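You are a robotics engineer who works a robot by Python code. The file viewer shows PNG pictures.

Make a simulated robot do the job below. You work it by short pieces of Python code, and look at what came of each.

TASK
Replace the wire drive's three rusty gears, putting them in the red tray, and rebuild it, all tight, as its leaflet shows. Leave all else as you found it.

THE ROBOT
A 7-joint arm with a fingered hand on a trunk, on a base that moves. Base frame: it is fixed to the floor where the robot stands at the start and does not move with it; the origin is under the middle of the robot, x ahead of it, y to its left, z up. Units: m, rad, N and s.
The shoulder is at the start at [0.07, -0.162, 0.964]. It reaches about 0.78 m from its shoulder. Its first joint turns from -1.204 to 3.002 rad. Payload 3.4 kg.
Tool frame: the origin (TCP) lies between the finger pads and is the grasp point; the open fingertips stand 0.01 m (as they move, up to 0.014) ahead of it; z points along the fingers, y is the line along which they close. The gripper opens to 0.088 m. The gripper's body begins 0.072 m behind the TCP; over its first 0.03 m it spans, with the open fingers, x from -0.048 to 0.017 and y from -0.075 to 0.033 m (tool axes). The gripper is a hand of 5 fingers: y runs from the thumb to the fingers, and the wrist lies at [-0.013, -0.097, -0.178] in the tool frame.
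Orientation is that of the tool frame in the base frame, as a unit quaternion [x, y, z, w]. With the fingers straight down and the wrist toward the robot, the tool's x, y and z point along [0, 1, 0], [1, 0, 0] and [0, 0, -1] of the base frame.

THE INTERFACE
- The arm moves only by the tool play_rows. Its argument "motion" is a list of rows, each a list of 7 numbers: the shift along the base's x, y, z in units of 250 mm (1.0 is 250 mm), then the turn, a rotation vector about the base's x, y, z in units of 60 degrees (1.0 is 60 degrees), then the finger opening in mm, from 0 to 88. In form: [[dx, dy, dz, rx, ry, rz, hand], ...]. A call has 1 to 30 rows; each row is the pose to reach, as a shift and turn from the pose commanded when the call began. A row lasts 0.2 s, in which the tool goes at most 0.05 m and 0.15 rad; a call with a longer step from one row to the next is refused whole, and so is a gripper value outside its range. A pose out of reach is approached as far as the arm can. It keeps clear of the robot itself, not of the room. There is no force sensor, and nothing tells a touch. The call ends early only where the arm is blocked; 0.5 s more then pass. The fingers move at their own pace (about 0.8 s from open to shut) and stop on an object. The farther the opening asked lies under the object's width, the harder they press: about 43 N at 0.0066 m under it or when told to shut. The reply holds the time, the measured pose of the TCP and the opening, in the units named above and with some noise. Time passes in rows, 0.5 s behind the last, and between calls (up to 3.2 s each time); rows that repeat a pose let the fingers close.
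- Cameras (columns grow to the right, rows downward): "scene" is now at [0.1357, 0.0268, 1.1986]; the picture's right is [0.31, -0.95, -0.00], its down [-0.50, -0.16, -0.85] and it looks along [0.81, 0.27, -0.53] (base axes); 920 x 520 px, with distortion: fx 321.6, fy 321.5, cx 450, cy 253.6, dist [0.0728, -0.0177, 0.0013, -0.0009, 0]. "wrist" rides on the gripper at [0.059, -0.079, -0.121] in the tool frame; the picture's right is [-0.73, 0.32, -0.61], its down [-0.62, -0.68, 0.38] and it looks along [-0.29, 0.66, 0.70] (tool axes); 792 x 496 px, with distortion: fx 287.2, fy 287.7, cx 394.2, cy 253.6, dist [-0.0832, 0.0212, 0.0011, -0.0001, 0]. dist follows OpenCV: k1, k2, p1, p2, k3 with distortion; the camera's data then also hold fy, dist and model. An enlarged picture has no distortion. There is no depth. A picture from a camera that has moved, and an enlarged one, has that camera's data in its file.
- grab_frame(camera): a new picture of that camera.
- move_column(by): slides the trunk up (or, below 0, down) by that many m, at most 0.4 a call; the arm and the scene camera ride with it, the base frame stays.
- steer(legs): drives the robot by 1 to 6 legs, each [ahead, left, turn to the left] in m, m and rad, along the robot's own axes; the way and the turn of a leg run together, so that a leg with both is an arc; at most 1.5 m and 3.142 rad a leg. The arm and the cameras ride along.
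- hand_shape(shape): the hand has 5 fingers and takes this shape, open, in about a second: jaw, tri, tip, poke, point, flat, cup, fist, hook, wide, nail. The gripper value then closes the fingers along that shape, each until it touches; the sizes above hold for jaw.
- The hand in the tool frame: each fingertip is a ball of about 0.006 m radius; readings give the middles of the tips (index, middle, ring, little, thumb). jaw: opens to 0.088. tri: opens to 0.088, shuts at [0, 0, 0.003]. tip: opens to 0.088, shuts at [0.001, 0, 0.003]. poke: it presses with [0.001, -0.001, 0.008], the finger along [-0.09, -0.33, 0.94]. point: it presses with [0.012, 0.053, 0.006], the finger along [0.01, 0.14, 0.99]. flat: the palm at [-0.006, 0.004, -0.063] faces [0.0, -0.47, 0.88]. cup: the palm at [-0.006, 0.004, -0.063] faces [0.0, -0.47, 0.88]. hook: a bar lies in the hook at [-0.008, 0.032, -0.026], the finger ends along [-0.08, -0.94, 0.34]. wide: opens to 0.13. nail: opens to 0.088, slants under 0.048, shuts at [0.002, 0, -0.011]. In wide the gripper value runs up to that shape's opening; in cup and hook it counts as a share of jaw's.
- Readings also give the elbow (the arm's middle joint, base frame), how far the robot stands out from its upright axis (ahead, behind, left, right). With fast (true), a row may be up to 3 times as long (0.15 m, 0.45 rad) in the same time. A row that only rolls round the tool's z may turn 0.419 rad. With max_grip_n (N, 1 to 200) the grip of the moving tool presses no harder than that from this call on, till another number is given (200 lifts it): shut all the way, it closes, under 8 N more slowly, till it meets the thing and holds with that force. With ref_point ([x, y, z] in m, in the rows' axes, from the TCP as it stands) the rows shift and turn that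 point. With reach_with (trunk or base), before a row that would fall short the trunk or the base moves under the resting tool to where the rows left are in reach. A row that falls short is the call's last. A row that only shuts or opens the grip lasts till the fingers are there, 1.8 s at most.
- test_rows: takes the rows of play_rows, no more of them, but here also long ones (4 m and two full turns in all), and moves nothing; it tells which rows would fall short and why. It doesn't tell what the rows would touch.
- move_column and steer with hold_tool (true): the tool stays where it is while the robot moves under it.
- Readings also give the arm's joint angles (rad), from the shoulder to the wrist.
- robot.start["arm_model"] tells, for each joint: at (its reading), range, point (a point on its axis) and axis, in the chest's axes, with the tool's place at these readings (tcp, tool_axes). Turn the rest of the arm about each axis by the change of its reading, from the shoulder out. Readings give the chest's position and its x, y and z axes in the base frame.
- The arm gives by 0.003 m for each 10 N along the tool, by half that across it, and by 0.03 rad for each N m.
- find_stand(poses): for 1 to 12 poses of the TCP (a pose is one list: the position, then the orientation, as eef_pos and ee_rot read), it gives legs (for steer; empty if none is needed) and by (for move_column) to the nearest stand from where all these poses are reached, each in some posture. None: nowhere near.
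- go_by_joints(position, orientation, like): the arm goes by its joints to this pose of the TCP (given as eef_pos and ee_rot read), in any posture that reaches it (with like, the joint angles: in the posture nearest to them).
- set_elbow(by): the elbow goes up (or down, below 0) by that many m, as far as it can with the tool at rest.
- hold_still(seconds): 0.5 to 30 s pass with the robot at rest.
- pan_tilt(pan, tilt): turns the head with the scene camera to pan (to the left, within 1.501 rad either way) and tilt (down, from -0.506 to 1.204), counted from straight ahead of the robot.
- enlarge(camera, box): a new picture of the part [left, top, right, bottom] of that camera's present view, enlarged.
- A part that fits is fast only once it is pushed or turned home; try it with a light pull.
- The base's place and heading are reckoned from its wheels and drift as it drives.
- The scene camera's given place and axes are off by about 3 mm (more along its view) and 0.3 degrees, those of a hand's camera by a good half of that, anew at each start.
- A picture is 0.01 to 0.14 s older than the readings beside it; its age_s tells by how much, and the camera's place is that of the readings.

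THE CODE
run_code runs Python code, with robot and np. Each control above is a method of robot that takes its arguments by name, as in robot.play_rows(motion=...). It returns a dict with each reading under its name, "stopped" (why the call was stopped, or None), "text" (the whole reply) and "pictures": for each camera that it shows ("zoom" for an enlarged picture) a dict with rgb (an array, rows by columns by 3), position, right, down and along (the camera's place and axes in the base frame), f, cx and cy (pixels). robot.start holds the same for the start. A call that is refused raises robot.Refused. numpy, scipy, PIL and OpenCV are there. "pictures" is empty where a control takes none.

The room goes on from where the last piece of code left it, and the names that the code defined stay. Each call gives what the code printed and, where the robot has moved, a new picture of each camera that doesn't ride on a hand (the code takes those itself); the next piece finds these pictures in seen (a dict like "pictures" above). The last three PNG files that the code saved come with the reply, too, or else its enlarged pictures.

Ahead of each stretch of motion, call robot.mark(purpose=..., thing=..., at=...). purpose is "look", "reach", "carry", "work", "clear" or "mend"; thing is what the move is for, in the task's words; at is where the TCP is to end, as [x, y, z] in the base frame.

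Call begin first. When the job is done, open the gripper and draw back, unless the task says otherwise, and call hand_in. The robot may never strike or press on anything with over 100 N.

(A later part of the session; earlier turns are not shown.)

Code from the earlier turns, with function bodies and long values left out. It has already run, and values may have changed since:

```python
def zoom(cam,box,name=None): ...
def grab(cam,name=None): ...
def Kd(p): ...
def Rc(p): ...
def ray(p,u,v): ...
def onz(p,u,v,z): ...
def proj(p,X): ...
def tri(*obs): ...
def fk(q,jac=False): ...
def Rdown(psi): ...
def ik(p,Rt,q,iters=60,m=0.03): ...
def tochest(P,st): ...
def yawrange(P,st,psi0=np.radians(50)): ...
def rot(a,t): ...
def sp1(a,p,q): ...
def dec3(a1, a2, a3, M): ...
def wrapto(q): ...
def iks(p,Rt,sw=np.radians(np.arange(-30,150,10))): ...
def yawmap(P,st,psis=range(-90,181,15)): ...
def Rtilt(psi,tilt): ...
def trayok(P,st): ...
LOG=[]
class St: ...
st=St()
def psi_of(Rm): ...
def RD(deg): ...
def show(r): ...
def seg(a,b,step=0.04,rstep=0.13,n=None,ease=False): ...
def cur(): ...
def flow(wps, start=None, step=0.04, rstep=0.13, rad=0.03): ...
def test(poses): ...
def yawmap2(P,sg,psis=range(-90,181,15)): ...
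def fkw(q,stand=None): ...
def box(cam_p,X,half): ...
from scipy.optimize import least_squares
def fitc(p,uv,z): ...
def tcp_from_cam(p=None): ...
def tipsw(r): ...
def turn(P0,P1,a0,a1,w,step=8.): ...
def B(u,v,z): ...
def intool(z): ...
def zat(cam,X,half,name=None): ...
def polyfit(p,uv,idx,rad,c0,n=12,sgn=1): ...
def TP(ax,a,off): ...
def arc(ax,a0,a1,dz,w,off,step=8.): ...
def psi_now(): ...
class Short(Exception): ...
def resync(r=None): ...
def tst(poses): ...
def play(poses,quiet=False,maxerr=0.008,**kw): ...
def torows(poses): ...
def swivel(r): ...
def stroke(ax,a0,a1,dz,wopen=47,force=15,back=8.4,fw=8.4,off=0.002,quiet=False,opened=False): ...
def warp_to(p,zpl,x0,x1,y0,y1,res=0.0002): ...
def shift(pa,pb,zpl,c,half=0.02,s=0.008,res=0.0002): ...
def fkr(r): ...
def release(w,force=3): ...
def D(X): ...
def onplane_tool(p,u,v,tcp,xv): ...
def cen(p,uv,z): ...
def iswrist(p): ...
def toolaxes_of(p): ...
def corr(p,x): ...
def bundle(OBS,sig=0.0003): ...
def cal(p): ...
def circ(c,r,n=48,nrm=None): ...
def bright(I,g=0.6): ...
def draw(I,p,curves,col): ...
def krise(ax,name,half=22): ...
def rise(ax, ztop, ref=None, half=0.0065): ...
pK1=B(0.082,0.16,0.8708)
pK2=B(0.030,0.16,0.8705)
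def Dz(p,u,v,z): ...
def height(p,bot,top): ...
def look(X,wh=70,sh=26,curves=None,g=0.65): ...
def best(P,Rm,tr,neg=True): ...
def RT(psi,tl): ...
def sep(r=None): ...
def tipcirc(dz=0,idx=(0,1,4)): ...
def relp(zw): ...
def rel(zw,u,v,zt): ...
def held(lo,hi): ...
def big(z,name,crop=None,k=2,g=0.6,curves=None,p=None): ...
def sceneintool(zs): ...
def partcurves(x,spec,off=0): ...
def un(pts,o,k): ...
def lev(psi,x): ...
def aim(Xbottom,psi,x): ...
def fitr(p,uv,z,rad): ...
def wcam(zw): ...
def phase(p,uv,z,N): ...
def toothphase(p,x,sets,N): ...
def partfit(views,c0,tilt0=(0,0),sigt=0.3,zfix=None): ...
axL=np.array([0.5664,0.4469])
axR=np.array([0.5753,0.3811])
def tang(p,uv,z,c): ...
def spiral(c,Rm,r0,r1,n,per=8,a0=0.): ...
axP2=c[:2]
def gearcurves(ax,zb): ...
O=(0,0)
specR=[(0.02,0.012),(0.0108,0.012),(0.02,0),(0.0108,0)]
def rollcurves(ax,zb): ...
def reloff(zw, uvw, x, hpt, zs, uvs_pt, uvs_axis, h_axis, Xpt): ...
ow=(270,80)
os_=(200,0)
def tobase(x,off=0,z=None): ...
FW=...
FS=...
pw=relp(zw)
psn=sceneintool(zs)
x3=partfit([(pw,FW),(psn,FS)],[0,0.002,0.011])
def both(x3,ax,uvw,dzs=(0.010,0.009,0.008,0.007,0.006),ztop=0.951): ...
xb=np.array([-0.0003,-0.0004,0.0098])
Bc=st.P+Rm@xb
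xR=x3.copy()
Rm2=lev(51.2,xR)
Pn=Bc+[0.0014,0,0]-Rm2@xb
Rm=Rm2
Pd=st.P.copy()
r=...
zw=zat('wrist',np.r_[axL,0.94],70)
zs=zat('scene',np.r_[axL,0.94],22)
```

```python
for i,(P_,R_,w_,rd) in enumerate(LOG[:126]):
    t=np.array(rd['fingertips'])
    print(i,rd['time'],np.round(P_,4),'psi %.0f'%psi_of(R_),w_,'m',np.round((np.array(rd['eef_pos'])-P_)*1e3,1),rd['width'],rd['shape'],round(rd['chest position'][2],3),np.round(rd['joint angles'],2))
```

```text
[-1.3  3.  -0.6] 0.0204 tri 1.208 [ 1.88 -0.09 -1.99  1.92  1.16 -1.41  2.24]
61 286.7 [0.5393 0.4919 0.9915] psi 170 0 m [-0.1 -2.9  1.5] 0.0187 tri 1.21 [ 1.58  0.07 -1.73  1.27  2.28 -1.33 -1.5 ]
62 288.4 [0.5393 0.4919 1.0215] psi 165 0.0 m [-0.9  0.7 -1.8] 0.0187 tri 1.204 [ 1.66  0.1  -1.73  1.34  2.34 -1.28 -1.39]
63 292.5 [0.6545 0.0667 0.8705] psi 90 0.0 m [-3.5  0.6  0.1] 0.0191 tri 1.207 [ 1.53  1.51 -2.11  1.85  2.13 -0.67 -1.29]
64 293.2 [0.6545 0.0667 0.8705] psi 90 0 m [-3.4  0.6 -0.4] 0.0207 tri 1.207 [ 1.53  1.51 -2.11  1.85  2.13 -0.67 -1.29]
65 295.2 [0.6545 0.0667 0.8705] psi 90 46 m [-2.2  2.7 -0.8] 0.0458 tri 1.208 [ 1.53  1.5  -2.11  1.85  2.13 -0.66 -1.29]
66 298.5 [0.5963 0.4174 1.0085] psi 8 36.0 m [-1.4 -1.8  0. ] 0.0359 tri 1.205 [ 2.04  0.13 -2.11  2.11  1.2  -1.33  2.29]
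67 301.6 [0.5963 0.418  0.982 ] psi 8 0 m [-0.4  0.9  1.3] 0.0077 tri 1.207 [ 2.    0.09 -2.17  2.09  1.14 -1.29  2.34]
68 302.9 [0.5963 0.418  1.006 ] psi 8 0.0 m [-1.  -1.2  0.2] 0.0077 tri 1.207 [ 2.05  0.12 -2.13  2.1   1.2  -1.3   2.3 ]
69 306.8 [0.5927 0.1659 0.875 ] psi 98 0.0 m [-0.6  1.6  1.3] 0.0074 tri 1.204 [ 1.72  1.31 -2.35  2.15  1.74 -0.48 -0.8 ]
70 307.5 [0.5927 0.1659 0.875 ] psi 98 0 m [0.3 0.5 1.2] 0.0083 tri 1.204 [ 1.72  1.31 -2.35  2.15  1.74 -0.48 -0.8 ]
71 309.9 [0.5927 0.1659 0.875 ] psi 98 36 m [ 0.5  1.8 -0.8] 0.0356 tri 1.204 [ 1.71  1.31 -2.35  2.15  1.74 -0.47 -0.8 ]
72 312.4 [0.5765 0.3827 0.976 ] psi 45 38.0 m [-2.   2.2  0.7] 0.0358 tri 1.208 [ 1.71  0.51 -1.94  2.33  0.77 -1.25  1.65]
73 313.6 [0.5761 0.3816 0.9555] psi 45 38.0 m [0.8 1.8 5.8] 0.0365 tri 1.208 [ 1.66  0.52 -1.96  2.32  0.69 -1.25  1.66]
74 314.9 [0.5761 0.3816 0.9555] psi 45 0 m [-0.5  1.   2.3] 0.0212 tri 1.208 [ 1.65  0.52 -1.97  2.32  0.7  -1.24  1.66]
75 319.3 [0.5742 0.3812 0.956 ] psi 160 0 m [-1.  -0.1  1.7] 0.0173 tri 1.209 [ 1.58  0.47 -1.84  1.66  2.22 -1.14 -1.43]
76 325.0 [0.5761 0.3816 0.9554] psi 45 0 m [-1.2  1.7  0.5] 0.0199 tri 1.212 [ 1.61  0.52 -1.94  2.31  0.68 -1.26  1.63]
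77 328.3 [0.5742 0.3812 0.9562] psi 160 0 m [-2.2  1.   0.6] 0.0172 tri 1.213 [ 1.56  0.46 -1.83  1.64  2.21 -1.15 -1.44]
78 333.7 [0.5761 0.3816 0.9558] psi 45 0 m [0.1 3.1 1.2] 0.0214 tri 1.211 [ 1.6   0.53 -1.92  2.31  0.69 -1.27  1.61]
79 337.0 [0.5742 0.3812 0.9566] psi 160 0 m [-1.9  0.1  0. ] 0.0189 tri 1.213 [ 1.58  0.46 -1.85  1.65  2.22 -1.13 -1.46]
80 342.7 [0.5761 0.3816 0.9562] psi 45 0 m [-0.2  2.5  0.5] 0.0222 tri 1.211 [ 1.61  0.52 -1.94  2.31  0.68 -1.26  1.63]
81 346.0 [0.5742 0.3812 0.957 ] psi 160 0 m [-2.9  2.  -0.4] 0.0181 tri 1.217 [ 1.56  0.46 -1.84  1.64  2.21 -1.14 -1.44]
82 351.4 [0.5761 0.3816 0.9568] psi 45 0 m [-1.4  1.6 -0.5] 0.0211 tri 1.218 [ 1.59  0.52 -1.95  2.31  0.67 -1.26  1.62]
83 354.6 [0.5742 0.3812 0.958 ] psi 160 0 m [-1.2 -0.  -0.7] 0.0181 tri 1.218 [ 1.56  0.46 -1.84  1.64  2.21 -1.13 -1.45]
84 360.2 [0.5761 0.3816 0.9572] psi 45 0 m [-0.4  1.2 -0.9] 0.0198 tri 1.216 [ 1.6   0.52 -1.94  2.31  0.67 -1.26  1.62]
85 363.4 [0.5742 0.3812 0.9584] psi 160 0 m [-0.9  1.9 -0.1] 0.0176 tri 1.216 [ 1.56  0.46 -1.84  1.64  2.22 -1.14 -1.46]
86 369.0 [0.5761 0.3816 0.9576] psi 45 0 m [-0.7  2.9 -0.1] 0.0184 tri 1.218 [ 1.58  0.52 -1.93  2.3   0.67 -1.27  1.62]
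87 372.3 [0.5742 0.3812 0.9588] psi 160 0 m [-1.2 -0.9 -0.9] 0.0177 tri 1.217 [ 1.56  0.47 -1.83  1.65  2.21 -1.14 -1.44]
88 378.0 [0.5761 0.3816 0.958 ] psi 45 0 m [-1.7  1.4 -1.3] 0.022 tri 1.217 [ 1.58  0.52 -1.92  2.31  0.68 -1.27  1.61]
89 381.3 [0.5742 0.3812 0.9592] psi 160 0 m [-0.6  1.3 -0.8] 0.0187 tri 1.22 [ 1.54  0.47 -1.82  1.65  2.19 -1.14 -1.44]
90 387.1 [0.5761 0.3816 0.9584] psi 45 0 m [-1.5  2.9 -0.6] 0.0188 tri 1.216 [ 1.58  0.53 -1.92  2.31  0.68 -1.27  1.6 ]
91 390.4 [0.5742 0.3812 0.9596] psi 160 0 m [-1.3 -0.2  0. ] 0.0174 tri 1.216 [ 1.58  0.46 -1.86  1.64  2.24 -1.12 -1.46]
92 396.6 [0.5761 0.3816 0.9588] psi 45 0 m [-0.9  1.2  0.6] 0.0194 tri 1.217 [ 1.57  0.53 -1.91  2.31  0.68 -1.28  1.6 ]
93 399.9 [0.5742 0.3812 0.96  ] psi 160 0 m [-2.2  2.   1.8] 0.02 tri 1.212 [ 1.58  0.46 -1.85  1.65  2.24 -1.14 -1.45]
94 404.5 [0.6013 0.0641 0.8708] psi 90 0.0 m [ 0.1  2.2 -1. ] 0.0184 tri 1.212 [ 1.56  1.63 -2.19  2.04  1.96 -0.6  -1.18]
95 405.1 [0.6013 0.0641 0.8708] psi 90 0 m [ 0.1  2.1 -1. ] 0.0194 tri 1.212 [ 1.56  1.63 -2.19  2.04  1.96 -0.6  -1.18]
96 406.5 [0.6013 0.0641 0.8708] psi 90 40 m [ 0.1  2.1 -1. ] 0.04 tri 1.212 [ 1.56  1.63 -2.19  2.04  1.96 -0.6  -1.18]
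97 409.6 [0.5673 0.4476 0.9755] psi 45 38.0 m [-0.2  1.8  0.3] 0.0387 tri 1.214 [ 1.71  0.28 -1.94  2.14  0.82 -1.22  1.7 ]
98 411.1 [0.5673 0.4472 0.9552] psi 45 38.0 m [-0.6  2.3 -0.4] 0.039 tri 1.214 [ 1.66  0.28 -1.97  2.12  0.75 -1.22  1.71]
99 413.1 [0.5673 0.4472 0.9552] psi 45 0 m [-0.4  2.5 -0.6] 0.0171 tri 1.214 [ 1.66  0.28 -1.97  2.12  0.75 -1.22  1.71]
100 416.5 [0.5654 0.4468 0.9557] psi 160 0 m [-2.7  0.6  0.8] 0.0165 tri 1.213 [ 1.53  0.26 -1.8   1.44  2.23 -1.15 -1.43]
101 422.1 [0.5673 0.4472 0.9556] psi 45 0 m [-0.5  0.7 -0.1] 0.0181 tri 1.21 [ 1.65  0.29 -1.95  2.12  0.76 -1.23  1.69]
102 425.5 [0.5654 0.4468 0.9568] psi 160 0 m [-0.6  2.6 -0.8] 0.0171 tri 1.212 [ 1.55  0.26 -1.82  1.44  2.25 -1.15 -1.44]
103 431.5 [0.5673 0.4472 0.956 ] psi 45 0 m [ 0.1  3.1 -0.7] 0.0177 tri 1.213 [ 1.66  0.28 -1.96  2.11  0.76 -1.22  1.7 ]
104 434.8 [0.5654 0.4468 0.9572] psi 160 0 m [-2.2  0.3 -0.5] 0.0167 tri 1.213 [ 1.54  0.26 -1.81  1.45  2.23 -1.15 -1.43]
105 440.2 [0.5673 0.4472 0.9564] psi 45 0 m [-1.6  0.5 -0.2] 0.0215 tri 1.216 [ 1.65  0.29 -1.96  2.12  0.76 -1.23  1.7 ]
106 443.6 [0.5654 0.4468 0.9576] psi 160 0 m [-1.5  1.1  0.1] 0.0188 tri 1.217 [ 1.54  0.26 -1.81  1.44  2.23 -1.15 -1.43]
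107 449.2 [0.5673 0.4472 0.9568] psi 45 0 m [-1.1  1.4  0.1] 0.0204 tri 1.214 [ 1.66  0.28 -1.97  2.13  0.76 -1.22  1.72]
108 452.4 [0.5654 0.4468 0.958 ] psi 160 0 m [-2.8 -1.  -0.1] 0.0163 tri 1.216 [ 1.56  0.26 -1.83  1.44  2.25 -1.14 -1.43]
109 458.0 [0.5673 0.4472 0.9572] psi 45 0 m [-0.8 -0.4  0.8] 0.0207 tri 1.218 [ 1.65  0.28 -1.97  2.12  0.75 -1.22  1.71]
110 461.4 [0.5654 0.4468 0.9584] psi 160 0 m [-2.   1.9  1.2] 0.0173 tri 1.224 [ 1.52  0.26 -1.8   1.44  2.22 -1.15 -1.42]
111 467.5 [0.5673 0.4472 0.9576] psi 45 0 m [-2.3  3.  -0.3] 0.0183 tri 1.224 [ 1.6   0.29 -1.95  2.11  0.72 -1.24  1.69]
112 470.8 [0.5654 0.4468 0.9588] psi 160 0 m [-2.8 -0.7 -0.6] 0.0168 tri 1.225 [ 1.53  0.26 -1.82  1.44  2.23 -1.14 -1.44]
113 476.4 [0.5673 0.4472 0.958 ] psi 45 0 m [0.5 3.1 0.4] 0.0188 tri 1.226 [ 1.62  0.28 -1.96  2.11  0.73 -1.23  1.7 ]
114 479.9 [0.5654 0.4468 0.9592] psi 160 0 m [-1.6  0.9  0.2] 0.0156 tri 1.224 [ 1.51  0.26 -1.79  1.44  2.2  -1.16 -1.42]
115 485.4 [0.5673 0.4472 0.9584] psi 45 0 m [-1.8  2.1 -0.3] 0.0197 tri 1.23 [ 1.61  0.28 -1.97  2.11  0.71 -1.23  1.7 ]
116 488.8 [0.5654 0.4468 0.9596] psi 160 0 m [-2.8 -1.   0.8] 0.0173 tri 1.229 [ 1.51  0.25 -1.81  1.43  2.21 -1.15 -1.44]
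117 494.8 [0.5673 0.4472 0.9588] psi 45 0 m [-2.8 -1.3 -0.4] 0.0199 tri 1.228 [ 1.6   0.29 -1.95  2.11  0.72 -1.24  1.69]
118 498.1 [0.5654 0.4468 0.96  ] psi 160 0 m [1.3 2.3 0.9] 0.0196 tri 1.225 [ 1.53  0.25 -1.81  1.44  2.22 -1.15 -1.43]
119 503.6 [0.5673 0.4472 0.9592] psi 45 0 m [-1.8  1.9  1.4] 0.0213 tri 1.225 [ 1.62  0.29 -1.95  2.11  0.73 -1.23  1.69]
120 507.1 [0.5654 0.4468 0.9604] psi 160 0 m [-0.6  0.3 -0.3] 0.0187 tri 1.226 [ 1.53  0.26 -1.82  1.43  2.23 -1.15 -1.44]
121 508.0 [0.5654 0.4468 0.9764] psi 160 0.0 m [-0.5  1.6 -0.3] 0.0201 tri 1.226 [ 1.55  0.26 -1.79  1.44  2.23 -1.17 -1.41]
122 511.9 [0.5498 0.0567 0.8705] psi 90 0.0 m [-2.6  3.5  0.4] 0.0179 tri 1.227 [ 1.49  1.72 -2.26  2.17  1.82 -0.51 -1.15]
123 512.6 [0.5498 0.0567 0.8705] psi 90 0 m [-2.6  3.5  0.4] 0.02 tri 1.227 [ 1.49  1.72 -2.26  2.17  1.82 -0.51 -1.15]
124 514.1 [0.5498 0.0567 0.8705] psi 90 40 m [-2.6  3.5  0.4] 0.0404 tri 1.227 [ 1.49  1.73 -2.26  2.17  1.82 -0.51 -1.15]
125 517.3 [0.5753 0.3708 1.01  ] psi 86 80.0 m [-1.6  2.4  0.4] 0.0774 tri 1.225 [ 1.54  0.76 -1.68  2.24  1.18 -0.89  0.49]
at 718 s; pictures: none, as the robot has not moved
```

```python
robot.mark(purpose='clear',thing='left feed roller',at=[0.566,0.447,1.10])
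pa=np.array([0.5653,0.4463,0.9398])
play([(pa,Rm,0)],quiet=True,max_grip_n=3)
play([(pa,Rm,43)],quiet=True)
r=play(seg(cur(),(pa+[0,0,0.008],Rm,43),n=1)+seg((pa+[0,0,0.008],Rm,43),(pa+[0,0,0.028],RD(51.2),43),n=2))
P0=st.P.copy()
r=robot.move_column(by=0.135);st.last=r;print(r['text'][:300]);print(r['eef_pos'],r['chest position'])
st.P=P0+[0,0,0.135];show(r)
zk=zat('scene',[0.577,0.061,0.87],34);big(zk,'a.png',k=1.4,g=0.55,curves=[circ(np.r_[pK1[:2],0.873],0.0142),circ(np.r_[pK2[:2],0.873],0.0142)],p=cal(zk))
zD=zat('scene',np.r_[axP2,0.935],32);big(zD,'b.png',k=1.4,g=0.7)
```

```text
t 720.8 pos [0.5652 0.4459 0.9691] err mm [-0.1 -0.4  1.3] rot err deg [-0.1   0.4  -0.35] psi 50.8 w 0.0441 stopped None
   q [2.002, 0.374, -1.766, 2.142, 1.246, -1.161, 1.415] chest [0.2054, 0.2245, 1.08]
time: 723.1
eef_pos: [0.5675, 0.4478, 1.1019]
ee_rot: [0.334, 0.942, -0.002, -0.002]
width: 0.0431
shape: tip
fingertips: [[0.0002, 0.0278, 0.0043], [-0.0077, -0.0028, -0.0391], [-0.0211, -0.0052, -0.0477], [-0.0296, -0.0067, -0.0521], [-0.0008, -0.0291, 0.0031]]
joint angles: [2.0, 0.372, -1.77, 2.
[0.5675, 0.4478, 1.1019] [0.206, 0.2252, 1.2152]
t 723.1 pos [0.5675 0.4478 1.1019] err mm [ 2.2  1.5 -0.9] rot err deg [-0.14  0.29 -0.25] psi 51.0 w 0.0431 stopped None
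   q [2.0, 0.372, -1.77, 2.14, 1.243, -1.157, 1.415] chest [0.206, 0.2252, 1.2152]
at 723 s; pictures: scene, a.png, b.png
```

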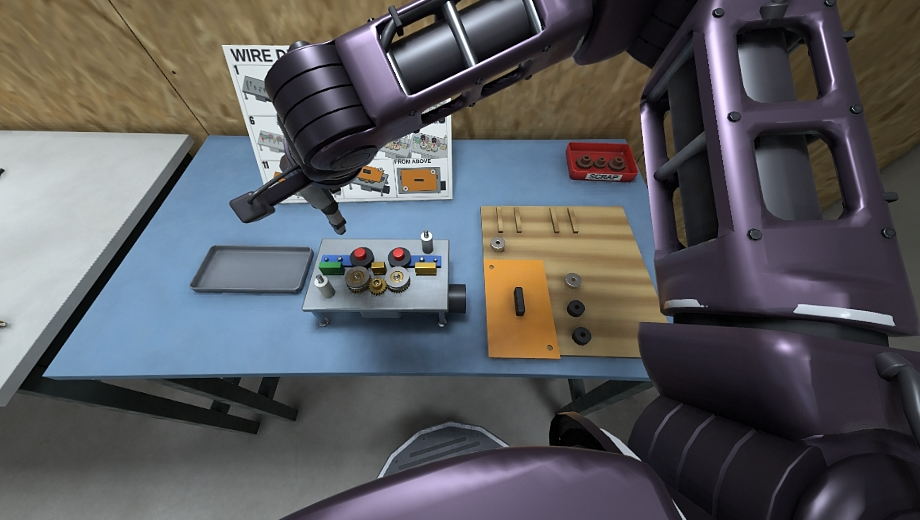

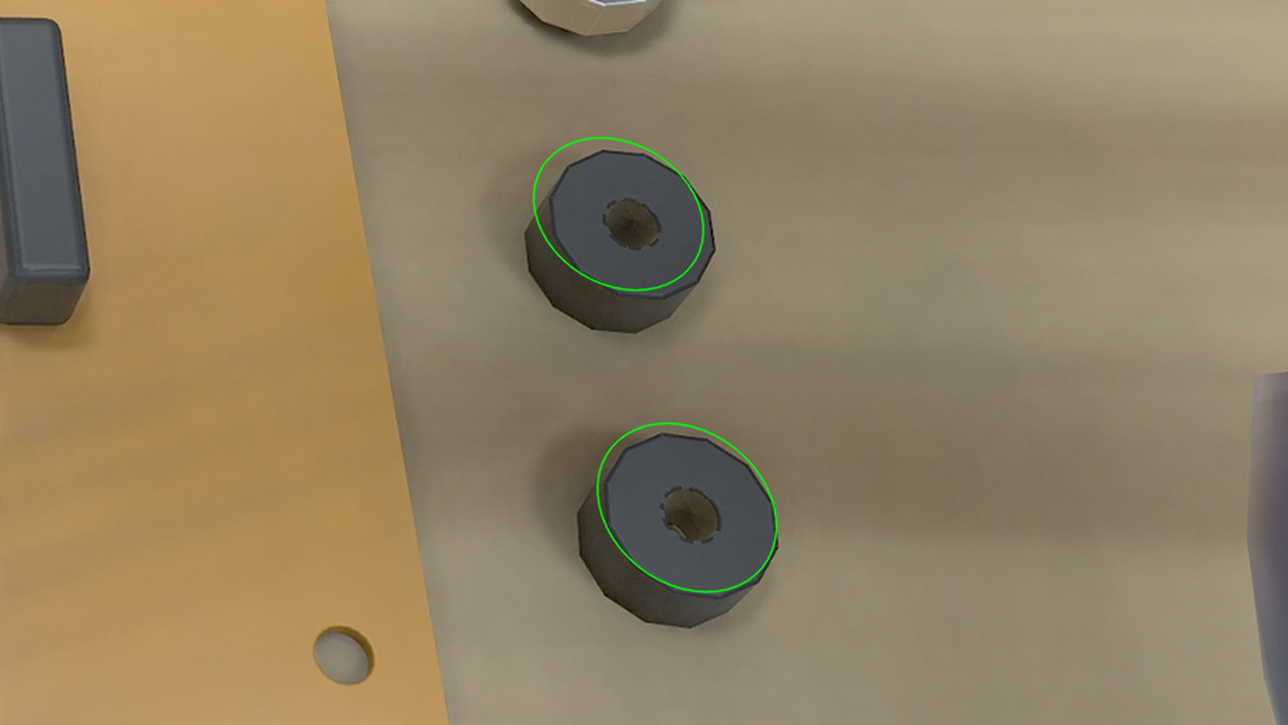

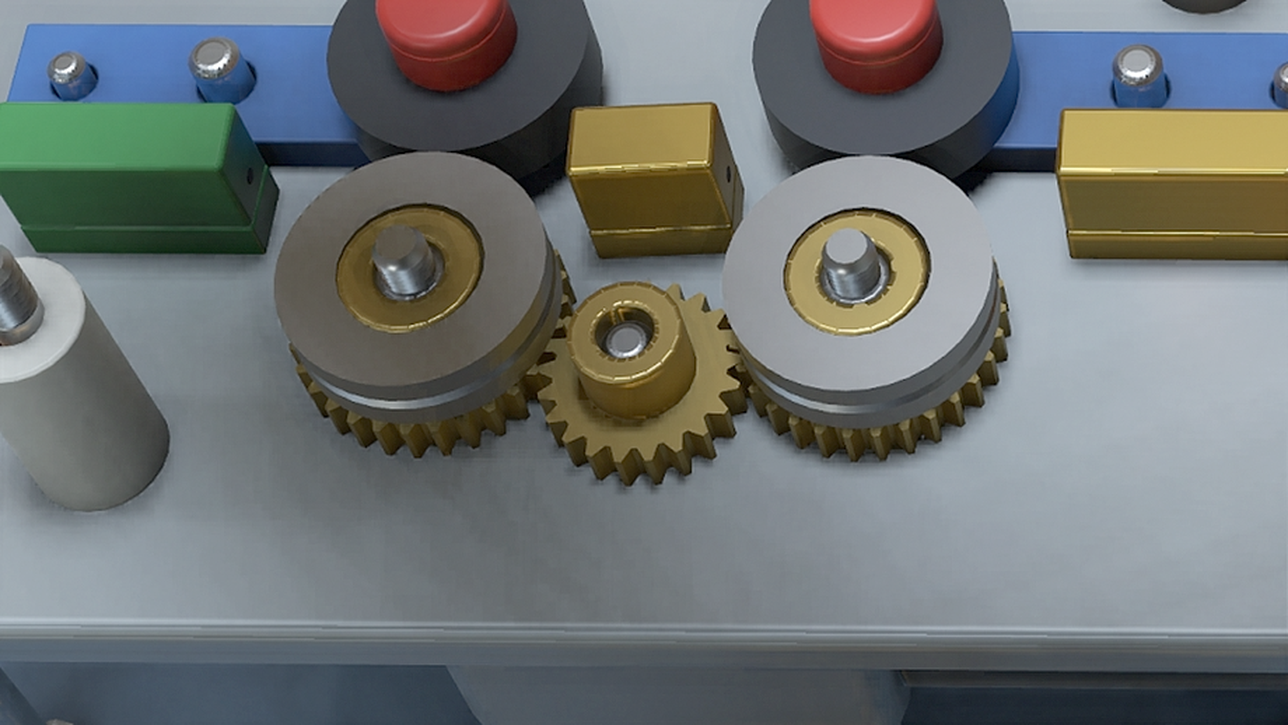

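```python
pz=cal(zk);K1=onz(pz,*un([(632,223)],O,1.4)[0],0.873);K2=onz(pz,*un([(691,515)],O,1.4)[0],0.873);print(K1,K2)
Pk=np.r_[K1[:2]+[0,0.0012]-[0.0,0.0012],0.8708]
robot.mark(purpose='reach',thing='knob of the right feed roller',at=list(Pk))
ps=flow([(np.array([0.585,0.22,1.04]),RD(76),50),(Pk+[0,0,0.065],RD(90),60)],step=0.042,rad=0.08)
play(ps,quiet=True)
r=robot.hand_shape(shape='tri');st.last=r;st.w=88
r=play(seg(cur(),(Pk+[0,0,0.022],RD(90),42),n=3))
zw=zat('wrist',Pk+[0,0,0],70)
Pt,Rt=tcp_from_cam();zt=Pt[2]-0.873
big(zw,'a.png',k=1.4,g=0.5,curves=[circ([0,-0.0012,zt],0.0142),circ([0,-0.0012,zt],0.0042)],p=relp(zw))
print(Pt,st.last['fingertips'])
```

```text
[0.5996 0.0619 0.873 ] [0.5484 0.0561 0.873 ]
t 728.8 pos [0.599  0.0624 0.8943] err mm [-0.6  0.5  1.5] rot err deg [-0.34  0.23 -0.34] psi 89.7 w 0.0488 stopped None
   q [1.609, 1.684, -2.162, 2.077, 1.925, -0.689, -1.124] chest [0.2041, 0.2226, 1.2168]
[0.5986 0.0628 0.8938] [[0.0073, 0.0314, 0.0044], [-0.0072, 0.0301, 0.0029], [-0.0213, -0.0061, -0.0469], [-0.0296, -0.0067, -0.0521], [-0.0002, -0.0304, 0.0029]]
at 729 s; pictures: scene, a.png
```

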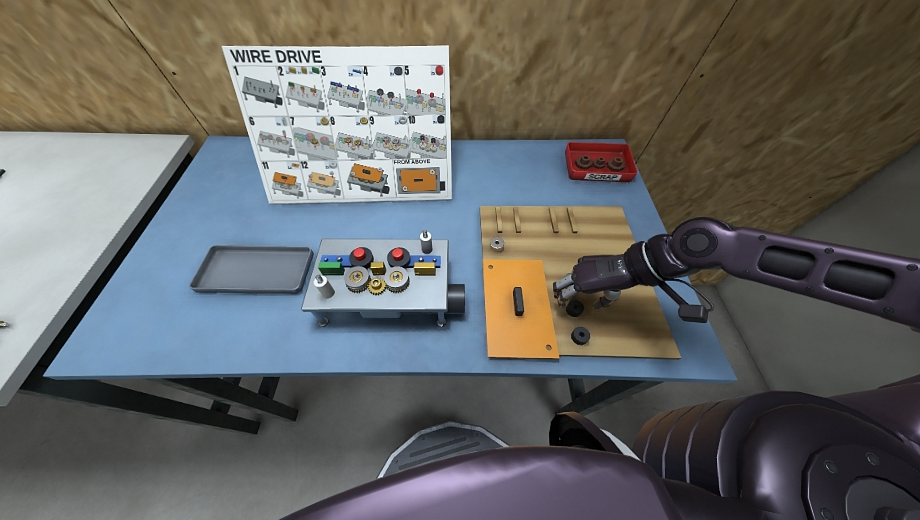

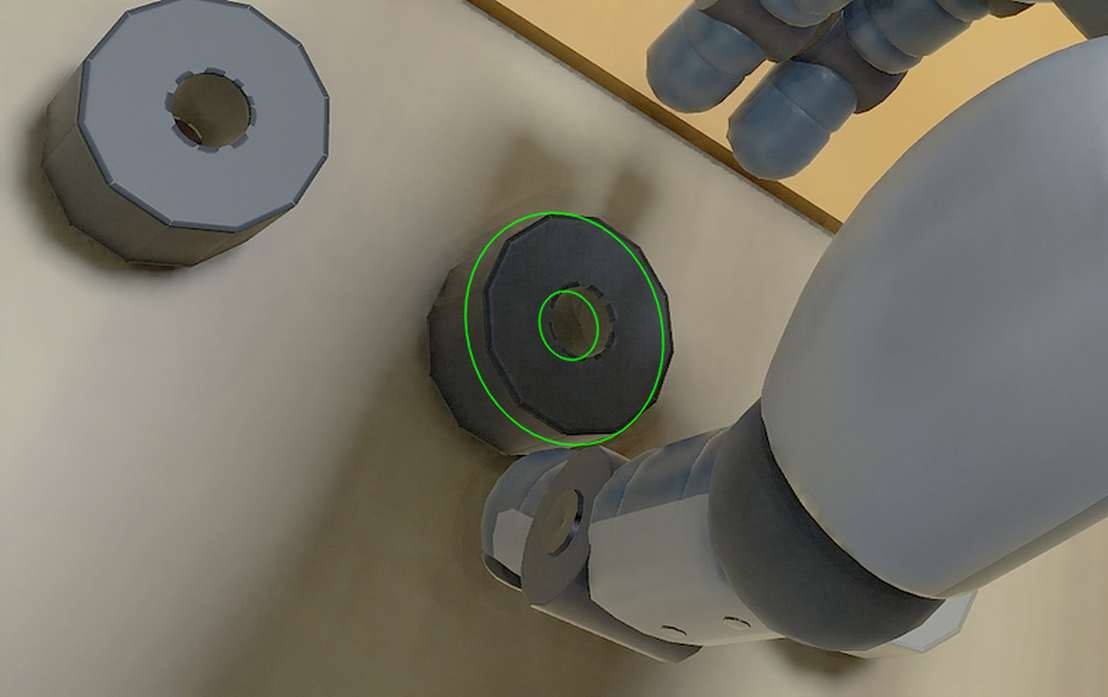

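```python
pw=relp(zw)
cor=un([(552,214),(598,217),(638,245),(665,290),(673,347),(657,400),(618,432),(567,435),(520,406),(491,352),(485,290),(507,240)],O,1.4)
for z_ in (zt-0.002,zt,zt+0.002): print(round(z_,4),np.round(fitc(pw,cor,z_)[0]*1e3,2))
c=fitc(pw,cor,zt)[0];d=Rt@np.r_[c[0],c[1]+0.0012,0];print(d*1e3)
X=fitc(pw,cor,zt)[2]-c[:2];ph=np.degrees(np.angle(np.exp(12j*np.arctan2(X[:,0],X[:,1])).mean()))/12;print('corner angle from tool y',ph)
Pg=np.r_[st.P[:2]+d[:2],0.8698]
r=play([(Pg+[0,0,0.010],RD(90),40),(Pg+[0,0,0.002],RD(90),40),(Pg,RD(90),40)])
zw=zat('wrist',Pg+[0,0,0],70)
Pt,Rt=tcp_from_cam();zt=Pt[2]-0.873
big(zw,'a.png',k=1.4,g=0.5,curves=[circ([0,-0.0012,zt],0.0137),circ([0,-0.0012,zt],0.0042)],p=relp(zw))
print(Pt,st.last['fingertips'])
```

```text
0.0188 [-0.65 -0.76 13.72]
0.0208 [-1.52  0.38 13.91]
0.0228 [-2.38  1.52 14.11]
[ 1.5262  1.5728 -0.0057]
corner angle from tool y -11.265483811735052
t 729.9 pos [0.6033 0.0643 0.8735] err mm [2.1 0.8 3.7] rot err deg [-0.34  0.23 -0.34] psi 89.7 w 0.0399 stopped None
   q [1.571, 1.623, -2.213, 2.025, 1.97, -0.6, -1.19] chest [0.2041, 0.2226, 1.2169]
[0.6017 0.0645 0.8721] [[0.0081, 0.026, 0.004], [-0.0066, 0.026, 0.0027], [-0.0218, -0.0065, -0.0455], [-0.0296, -0.0067, -0.0521], [0.0002, -0.0268, 0.003]]
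at 730 s; pictures: scene, a.png
```

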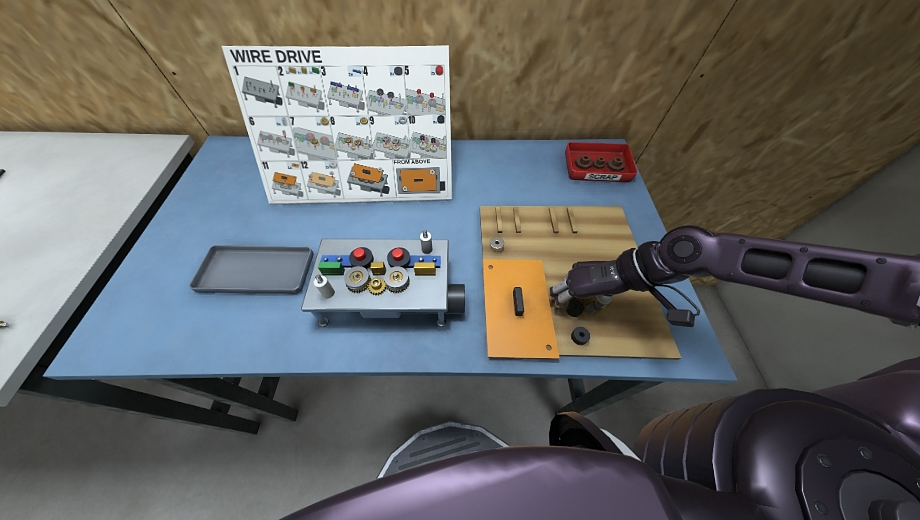

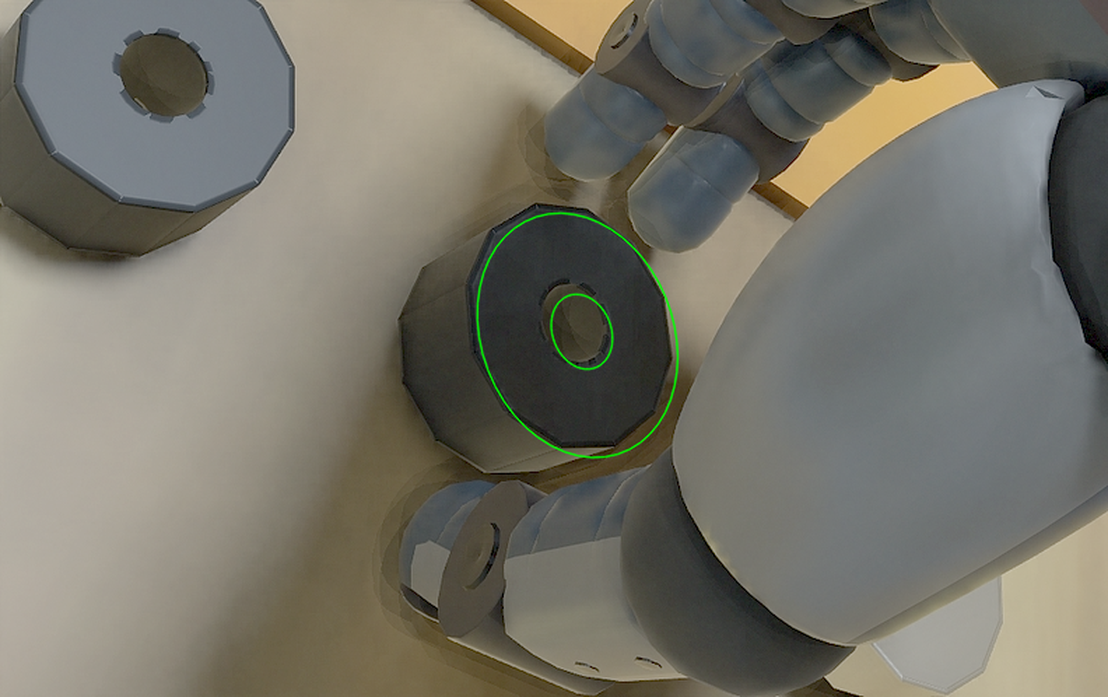

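```python
Pg=Pg+[-0.0012,0,-0.0008]
r=play([(Pg,RD(90),40),(Pg,RD(90),0)],max_grip_n=12);held(25,36);print(st.last['fingertips'])
zw=zat('wrist',Pg+[0,0,0],70)
Pt,Rt=tcp_from_cam();zt=Pt[2]-0.873
big(zw,'a.png',k=1.4,g=0.5,curves=[circ([0,-0.0012,zt],0.0137),circ([0,-0.0012,zt],0.0042)],p=relp(zw));print(Pt)
```

```text
t 731.4 pos [0.6005 0.0636 0.8716] err mm [0.5 0.1 2.6] rot err deg [-0.34  0.11 -0.34] psi 89.7 w 0.019 stopped None
   q [1.569, 1.627, -2.215, 2.028, 1.969, -0.597, -1.19] chest [0.2042, 0.2225, 1.2169]
span 32.8
[[0.0084, 0.0149, 0.0029], [-0.0072, 0.0146, 0.003], [-0.0205, -0.0056, -0.0496], [-0.03, -0.0067, -0.0534], [0.0, -0.0181, 0.0021]]
[0.6017 0.0631 0.8708]
at 731 s; pictures: scene, a.png
```

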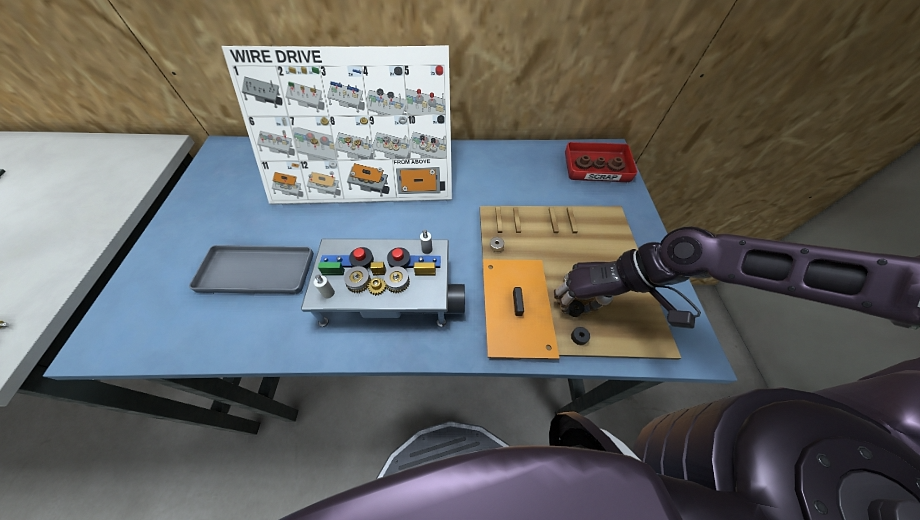

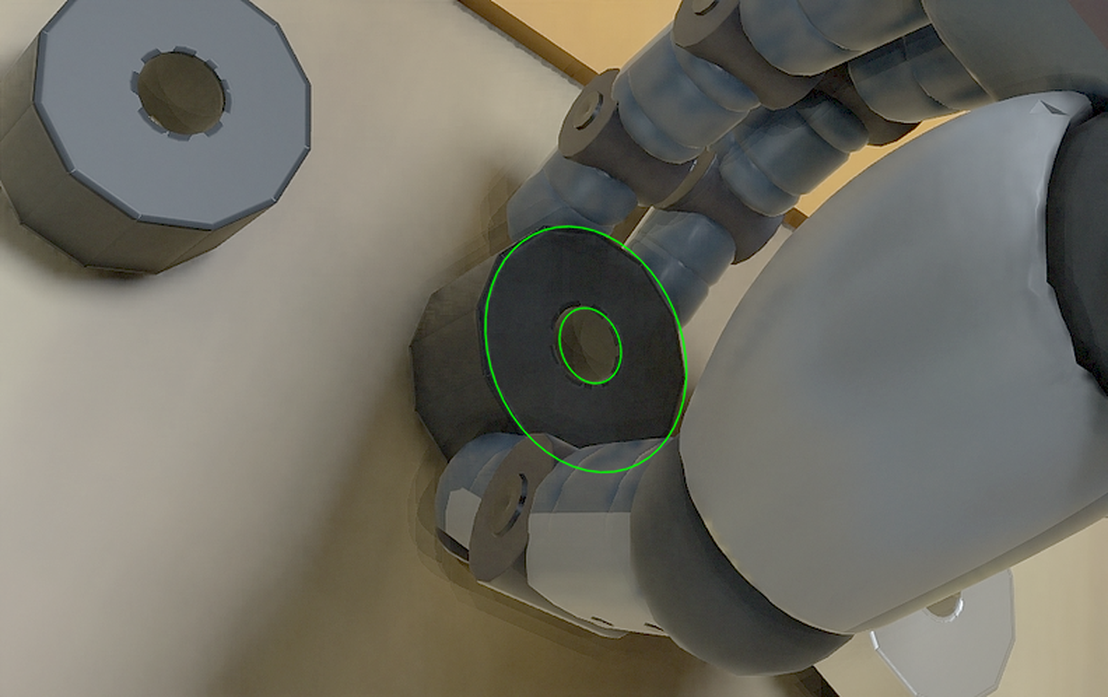

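```python
robot.mark(purpose='carry',thing='knob onto the right stud',at=[axR[0],axR[1],0.96])
Pab=TP(np.r_[axR,0.974],160,0.0012)+[0.0005,-0.0005,0]
w0=(Pg+[0,0,0.012],RD(90),0)
ps=seg(cur(),w0,n=2)
ps+=flow([(Pg+[0,0.01,0.075],RD(100),0),(np.array([0.578,0.28,1.0]),RD(143),0),(Pab+[0,0,0.02],RD(160),0),(Pab+[0,0,0.003],RD(160),0)],start=w0,step=0.035,rad=0.04)+[(Pab,RD(160),0)]
r=play(ps);held(25,36)
zw=zat('wrist',np.r_[axR,0.963],55);big(zw,'a.png',k=1.6,g=0.45)
zs=zat('scene',np.r_[axR,0.96],16);big(zs,'b.png',k=1.4,g=0.5)
print(tcp_from_cam()[0],st.P,st.last['fingertips'],swivel(r))
```

```text
t 735.5 pos [0.576  0.3811 0.9744] err mm [1.3 0.1 0.4] rot err deg [ 0.28  0.2  -0.2 ] psi 159.8 w 0.0179 stopped None
   q [1.548, 0.483, -1.768, 1.653, 2.187, -1.194, -1.414] chest [0.2058, 0.2242, 1.2181]
span 32.4
[0.5757 0.3814 0.9733] [0.5747 0.381  0.974 ] [[0.0078, 0.0143, 0.0043], [-0.0088, 0.0144, 0.003], [-0.0215, -0.0039, -0.0545], [-0.0316, -0.0054, -0.0583], [0.0, -0.0181, 0.0021]] 98.07027662096583
at 736 s; pictures: scene, a.png, b.png
```

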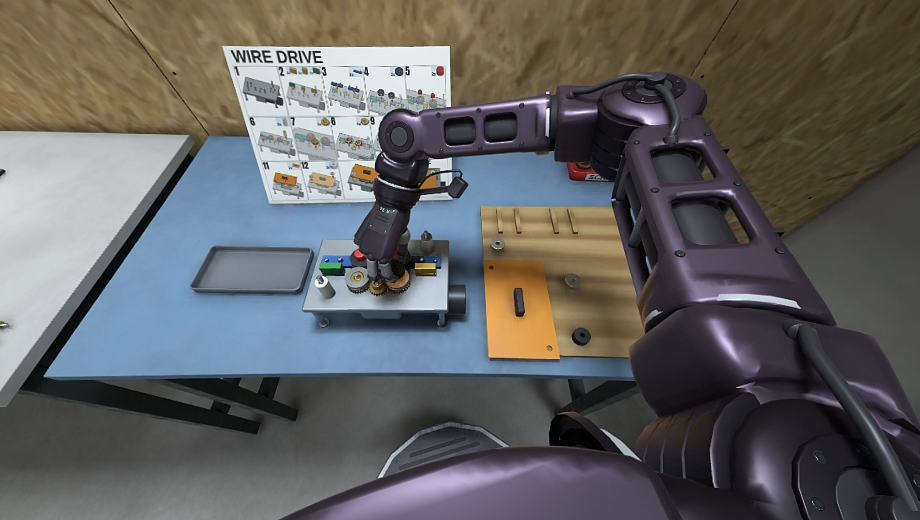

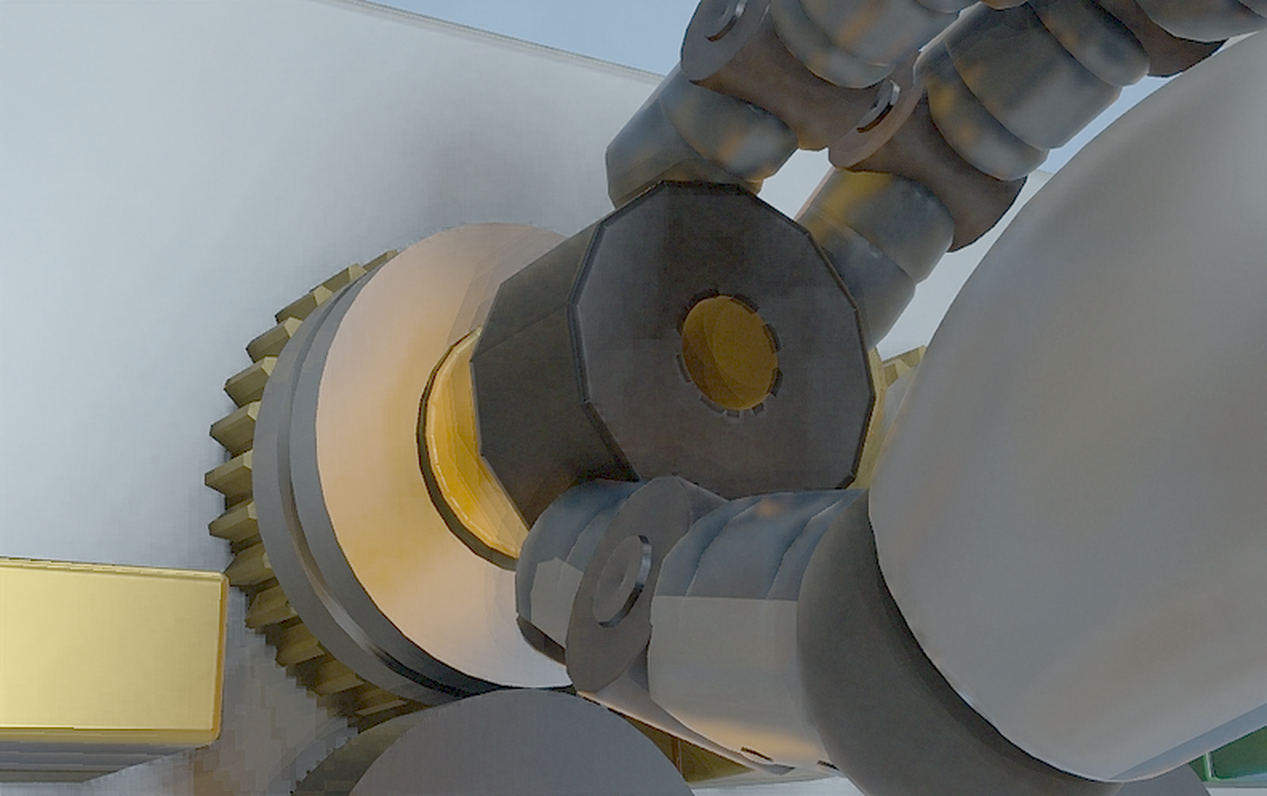

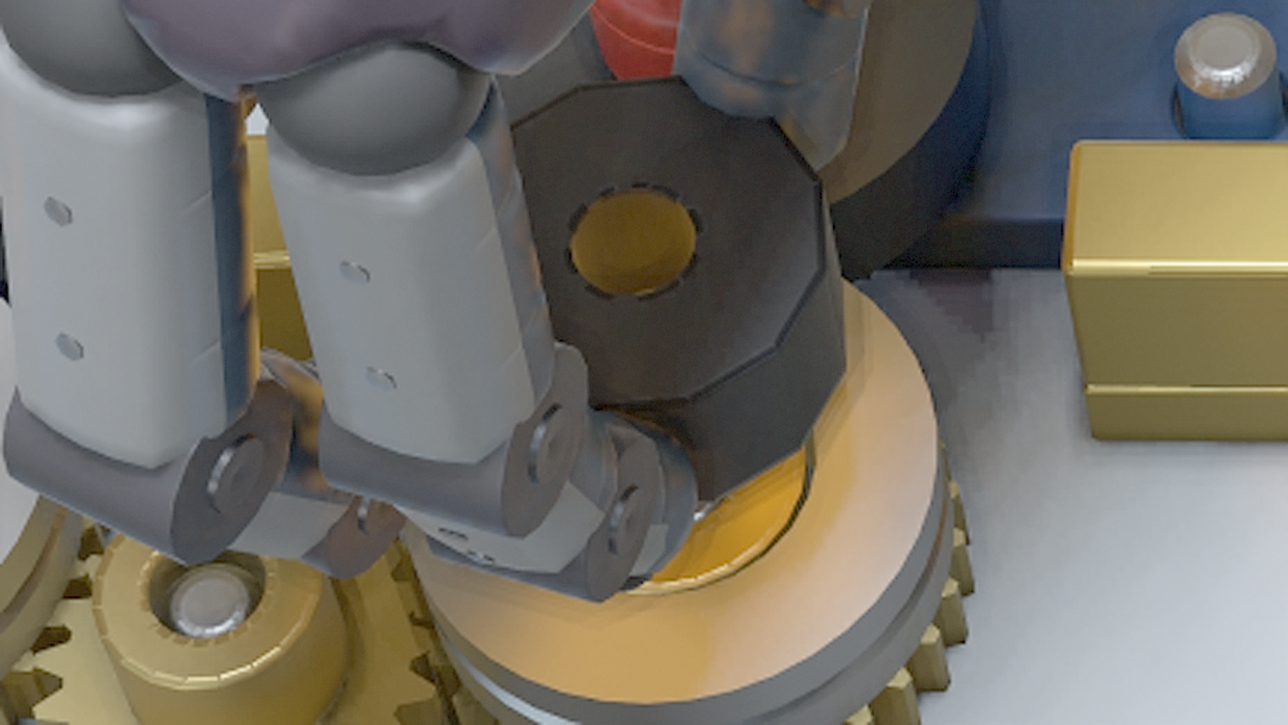

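```python
RK=0.0139
FW=[(RK,0.0157,un([(662,181),(738,183),(808,232),(857,305),(875,395),(856,475),(583,402),(569,305),(599,225)],O,1.6)),
(RK,0.0003,un([(501,283),(471,362),(481,455)],O,1.6)),(0,0.016,un([(729,352)],O,1.6))]
FS=[(RK,0.0157,un([(513,127),(582,85),(683,75),(775,118),(821,180),(826,270),(780,348),(692,400),(592,407)],O,1.4)),
(RK,0.0003,un([(846,368),(802,450),(712,502)],O,1.4)),(0,0.016,un([(633,242)],O,1.4))]
pw=relp(zw);psn=sceneintool(zs)
x1=partfit([(pw,FW)],[0,0,0.014]);x2=partfit([(psn,FS)],[0,0,0.014]);x3=partfit([(pw,FW),(psn,FS)],[0,0,0.014])
specK=[(RK,0.0157),(RK,0.0003),(0.0042,0.016)]
def axis_in_tool(zw,uv,rad,zguess):
    # fit a level circle (base-level) of known radius in the wrist picture; gives centre in the tool frame
    pw=relp(zw);Rt=zw['tcp'][1];up=Rt.T@[0,0,1.]
    return up
def relaxis(x,feats_w,ax,feats_s,dzs):
    pw=relp(zw);Rt=zs['tcp'][1];pc=cal(zs)
    c,up=tobase(x,x[5:8]);o=np.array(pc['position'])
    es=np.mean([fitr(pc,uv,z_,r_)[0]-ax for r_,z_,uv in feats_s],0) if feats_s else np.zeros(2)
    print('up',np.round(np.degrees(up[:2]),1),'scene ref err',np.round(es*1e3,2),'scene z',round(c[2],4))
    for zb in dzs:
        cs=[]
        for r_,z_,uv in feats_w:
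            X=[]
            for u,v in uv:
                o_,d_=ray(pw,u,v);ob=Rt@(o_-x[:3]);db=Rt@d_;X.append((ob+db*((z_-zb)-ob[2])/db[2])[:2])
            X=np.array(X);s=least_squares(lambda c_:np.linalg.norm(X-c_,axis=1)-r_,np.zeros(2)) if r_ else None
            cs.append(s.x if r_ else X[0])
        Y=o+(c-o)*(zb-o[2])/(c[2]-o[2])
        print('bottom z',round(zb,4),'wrist',np.round(-np.array(cs)*1e3,2).tolist(),'scene',np.round((Y[:2]-ax-es)*1e3,2))
fw=[(0.02,0.942,un([(317,430),(325,365),(352,298),(400,250),(470,224),(545,229),(325,510),(360,590),(410,642),(480,680),(540,687)],O,1.6)),
    (0.0108,0.942,un([(418,430),(428,380),(465,335),(425,480),(455,527),(505,565)],O,1.6))]
fs=[(0.02,0.942,un([(850,285),(900,335),(935,410),(932,510),(885,600),(800,665),(680,703),(560,692),(470,645),(425,590)],O,1.4))]
relaxis(x3,fw,np.array(axR),fs,[0.958,0.959,0.960,0.961,0.962])
big(zw,'a.png',k=1.6,g=0.45,curves=partcurves(x3,specK),p=pw);big(zs,'b.png',k=1.4,g=0.5,curves=partcurves(x3,specK,x3[5:8]),p=psn)
```

```text
bottom mm [-0.  -0.7 14.1] tilt deg [-0.2 -2.2] offs [] scale 1.0 rms 0.64
bottom mm [ 0.4 -3.7 18.8] tilt deg [ 1.  -1.9] offs [] scale 1.0 rms 1.23
bottom mm [ 0.1 -0.9 14. ] tilt deg [ 0.1 -2.1] offs [ 1.9 -0.9  1.1] scale 1.0 rms 1.22
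up [-0.6 -2.3] scene ref err [ 0.45 -0.95] scene z 0.9583
bottom z 0.958 wrist [[0.62, -0.94], [0.95, -1.15]] scene [ 1.   -1.02]
bottom z 0.959 wrist [[0.96, -1.35], [1.29, -1.64]] scene [ 0.44 -1.29]
bottom z 0.96 wrist [[1.3, -1.76], [1.63, -2.12]] scene [-0.12 -1.57]
bottom z 0.961 wrist [[1.64, -2.17], [1.97, -2.61]] scene [-0.68 -1.85]
bottom z 0.962 wrist [[1.99, -2.58], [2.31, -3.09]] scene [-1.23 -2.12]
at 736 s; pictures: a.png, b.png
```

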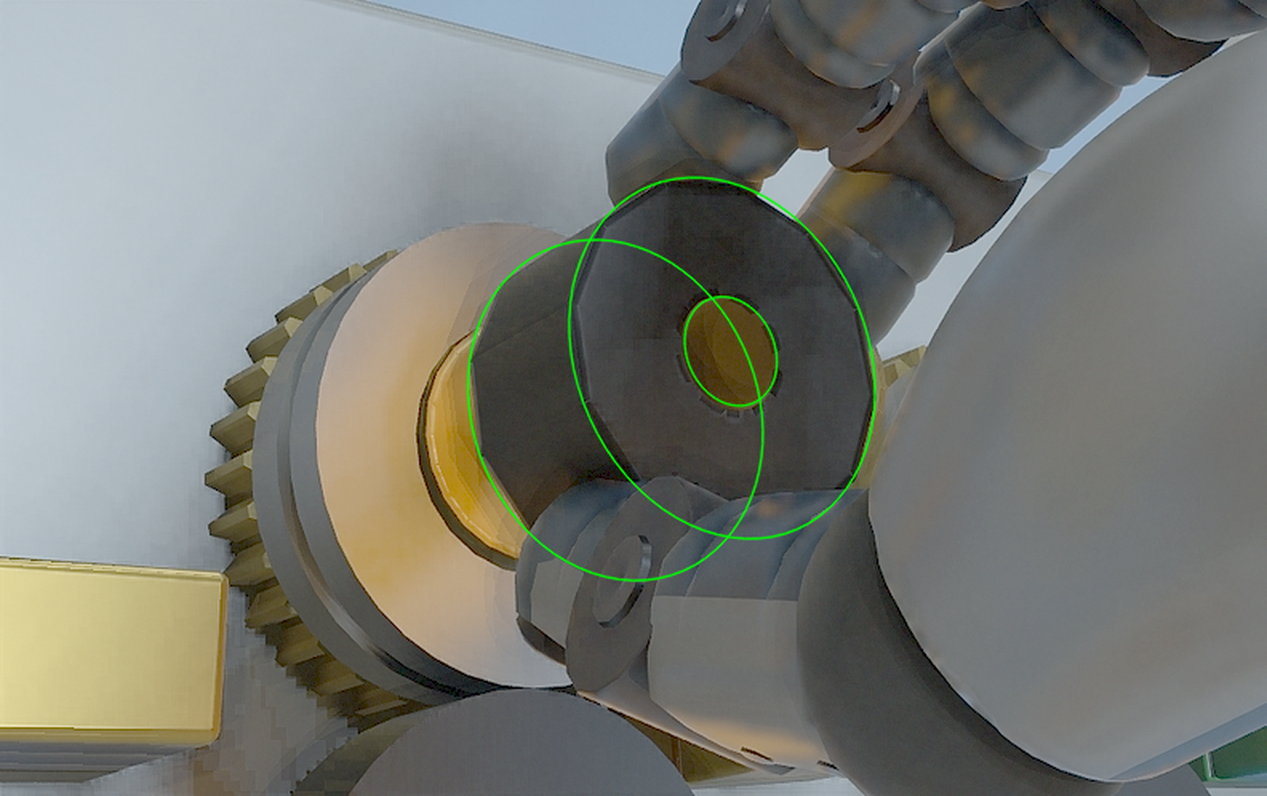

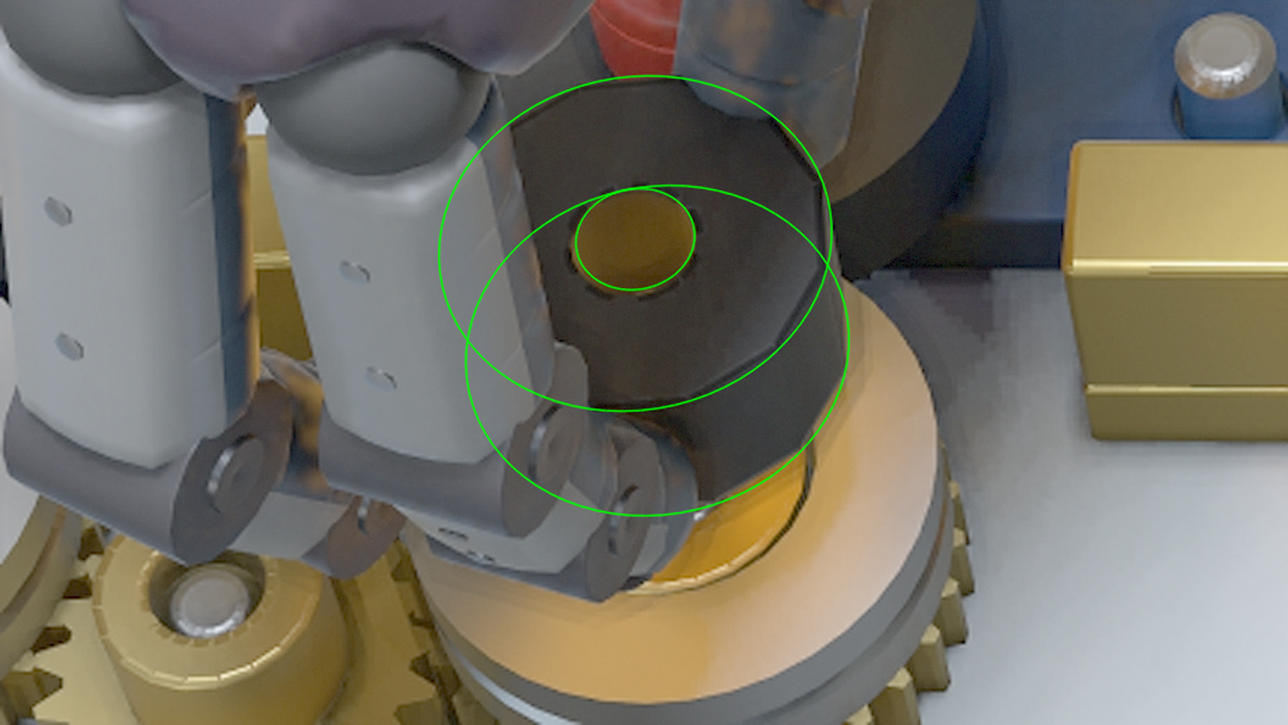

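```python
xK=x3.copy();xK[:3]=[0.0,-0.0008,0.0141]
Bc=st.P+st.R@xK[:3]+[-0.0009,0.0012,0]   # commanded place of the knob's bottom when it is on the axis
print(Bc,axR)
def kp(Bxy,zb,psi,x):
    Rm=lev(psi,x);return (np.r_[Bxy[:2],zb]-Rm@x[:3],Rm,0)
ps=[kp(Bc,z_,160,xK) for z_ in (0.956,0.9525,0.950,0.9475,0.9455,0.9438)]
r=play(ps);held(25,36)
zw=zat('wrist',np.r_[axR,0.955],55);big(zw,'a.png',k=1.6,g=0.45,curves=partcurves(x3,specK),p=relp(zw))
zs=zat('scene',np.r_[axR,0.955],16);big(zs,'b.png',k=1.4,g=0.5,curves=[circ(np.r_[axR,0.9617],0.0042),circ(np.r_[axR,0.9614],RK),circ(np.r_[axR,0.942],0.02)],p=cal(zs))
print(tcp_from_cam()[0],st.P)
```

```text
[0.5745 0.3819 0.9599] [0.5753 0.3811]
t 737.2 pos [0.5749 0.3827 0.9614] err mm [0.9 0.  3.5] rot err deg [ 0.09 -0.11 -0.04] psi 160.0 w 0.0176 stopped None
   q [1.532, 0.443, -1.796, 1.604, 2.19, -1.197, -1.419] chest [0.2056, 0.2224, 1.2197]
span 32.2
[0.5739 0.3836 0.9609] [0.574  0.3827 0.9579]
at 737 s; pictures: scene, a.png, b.png
```

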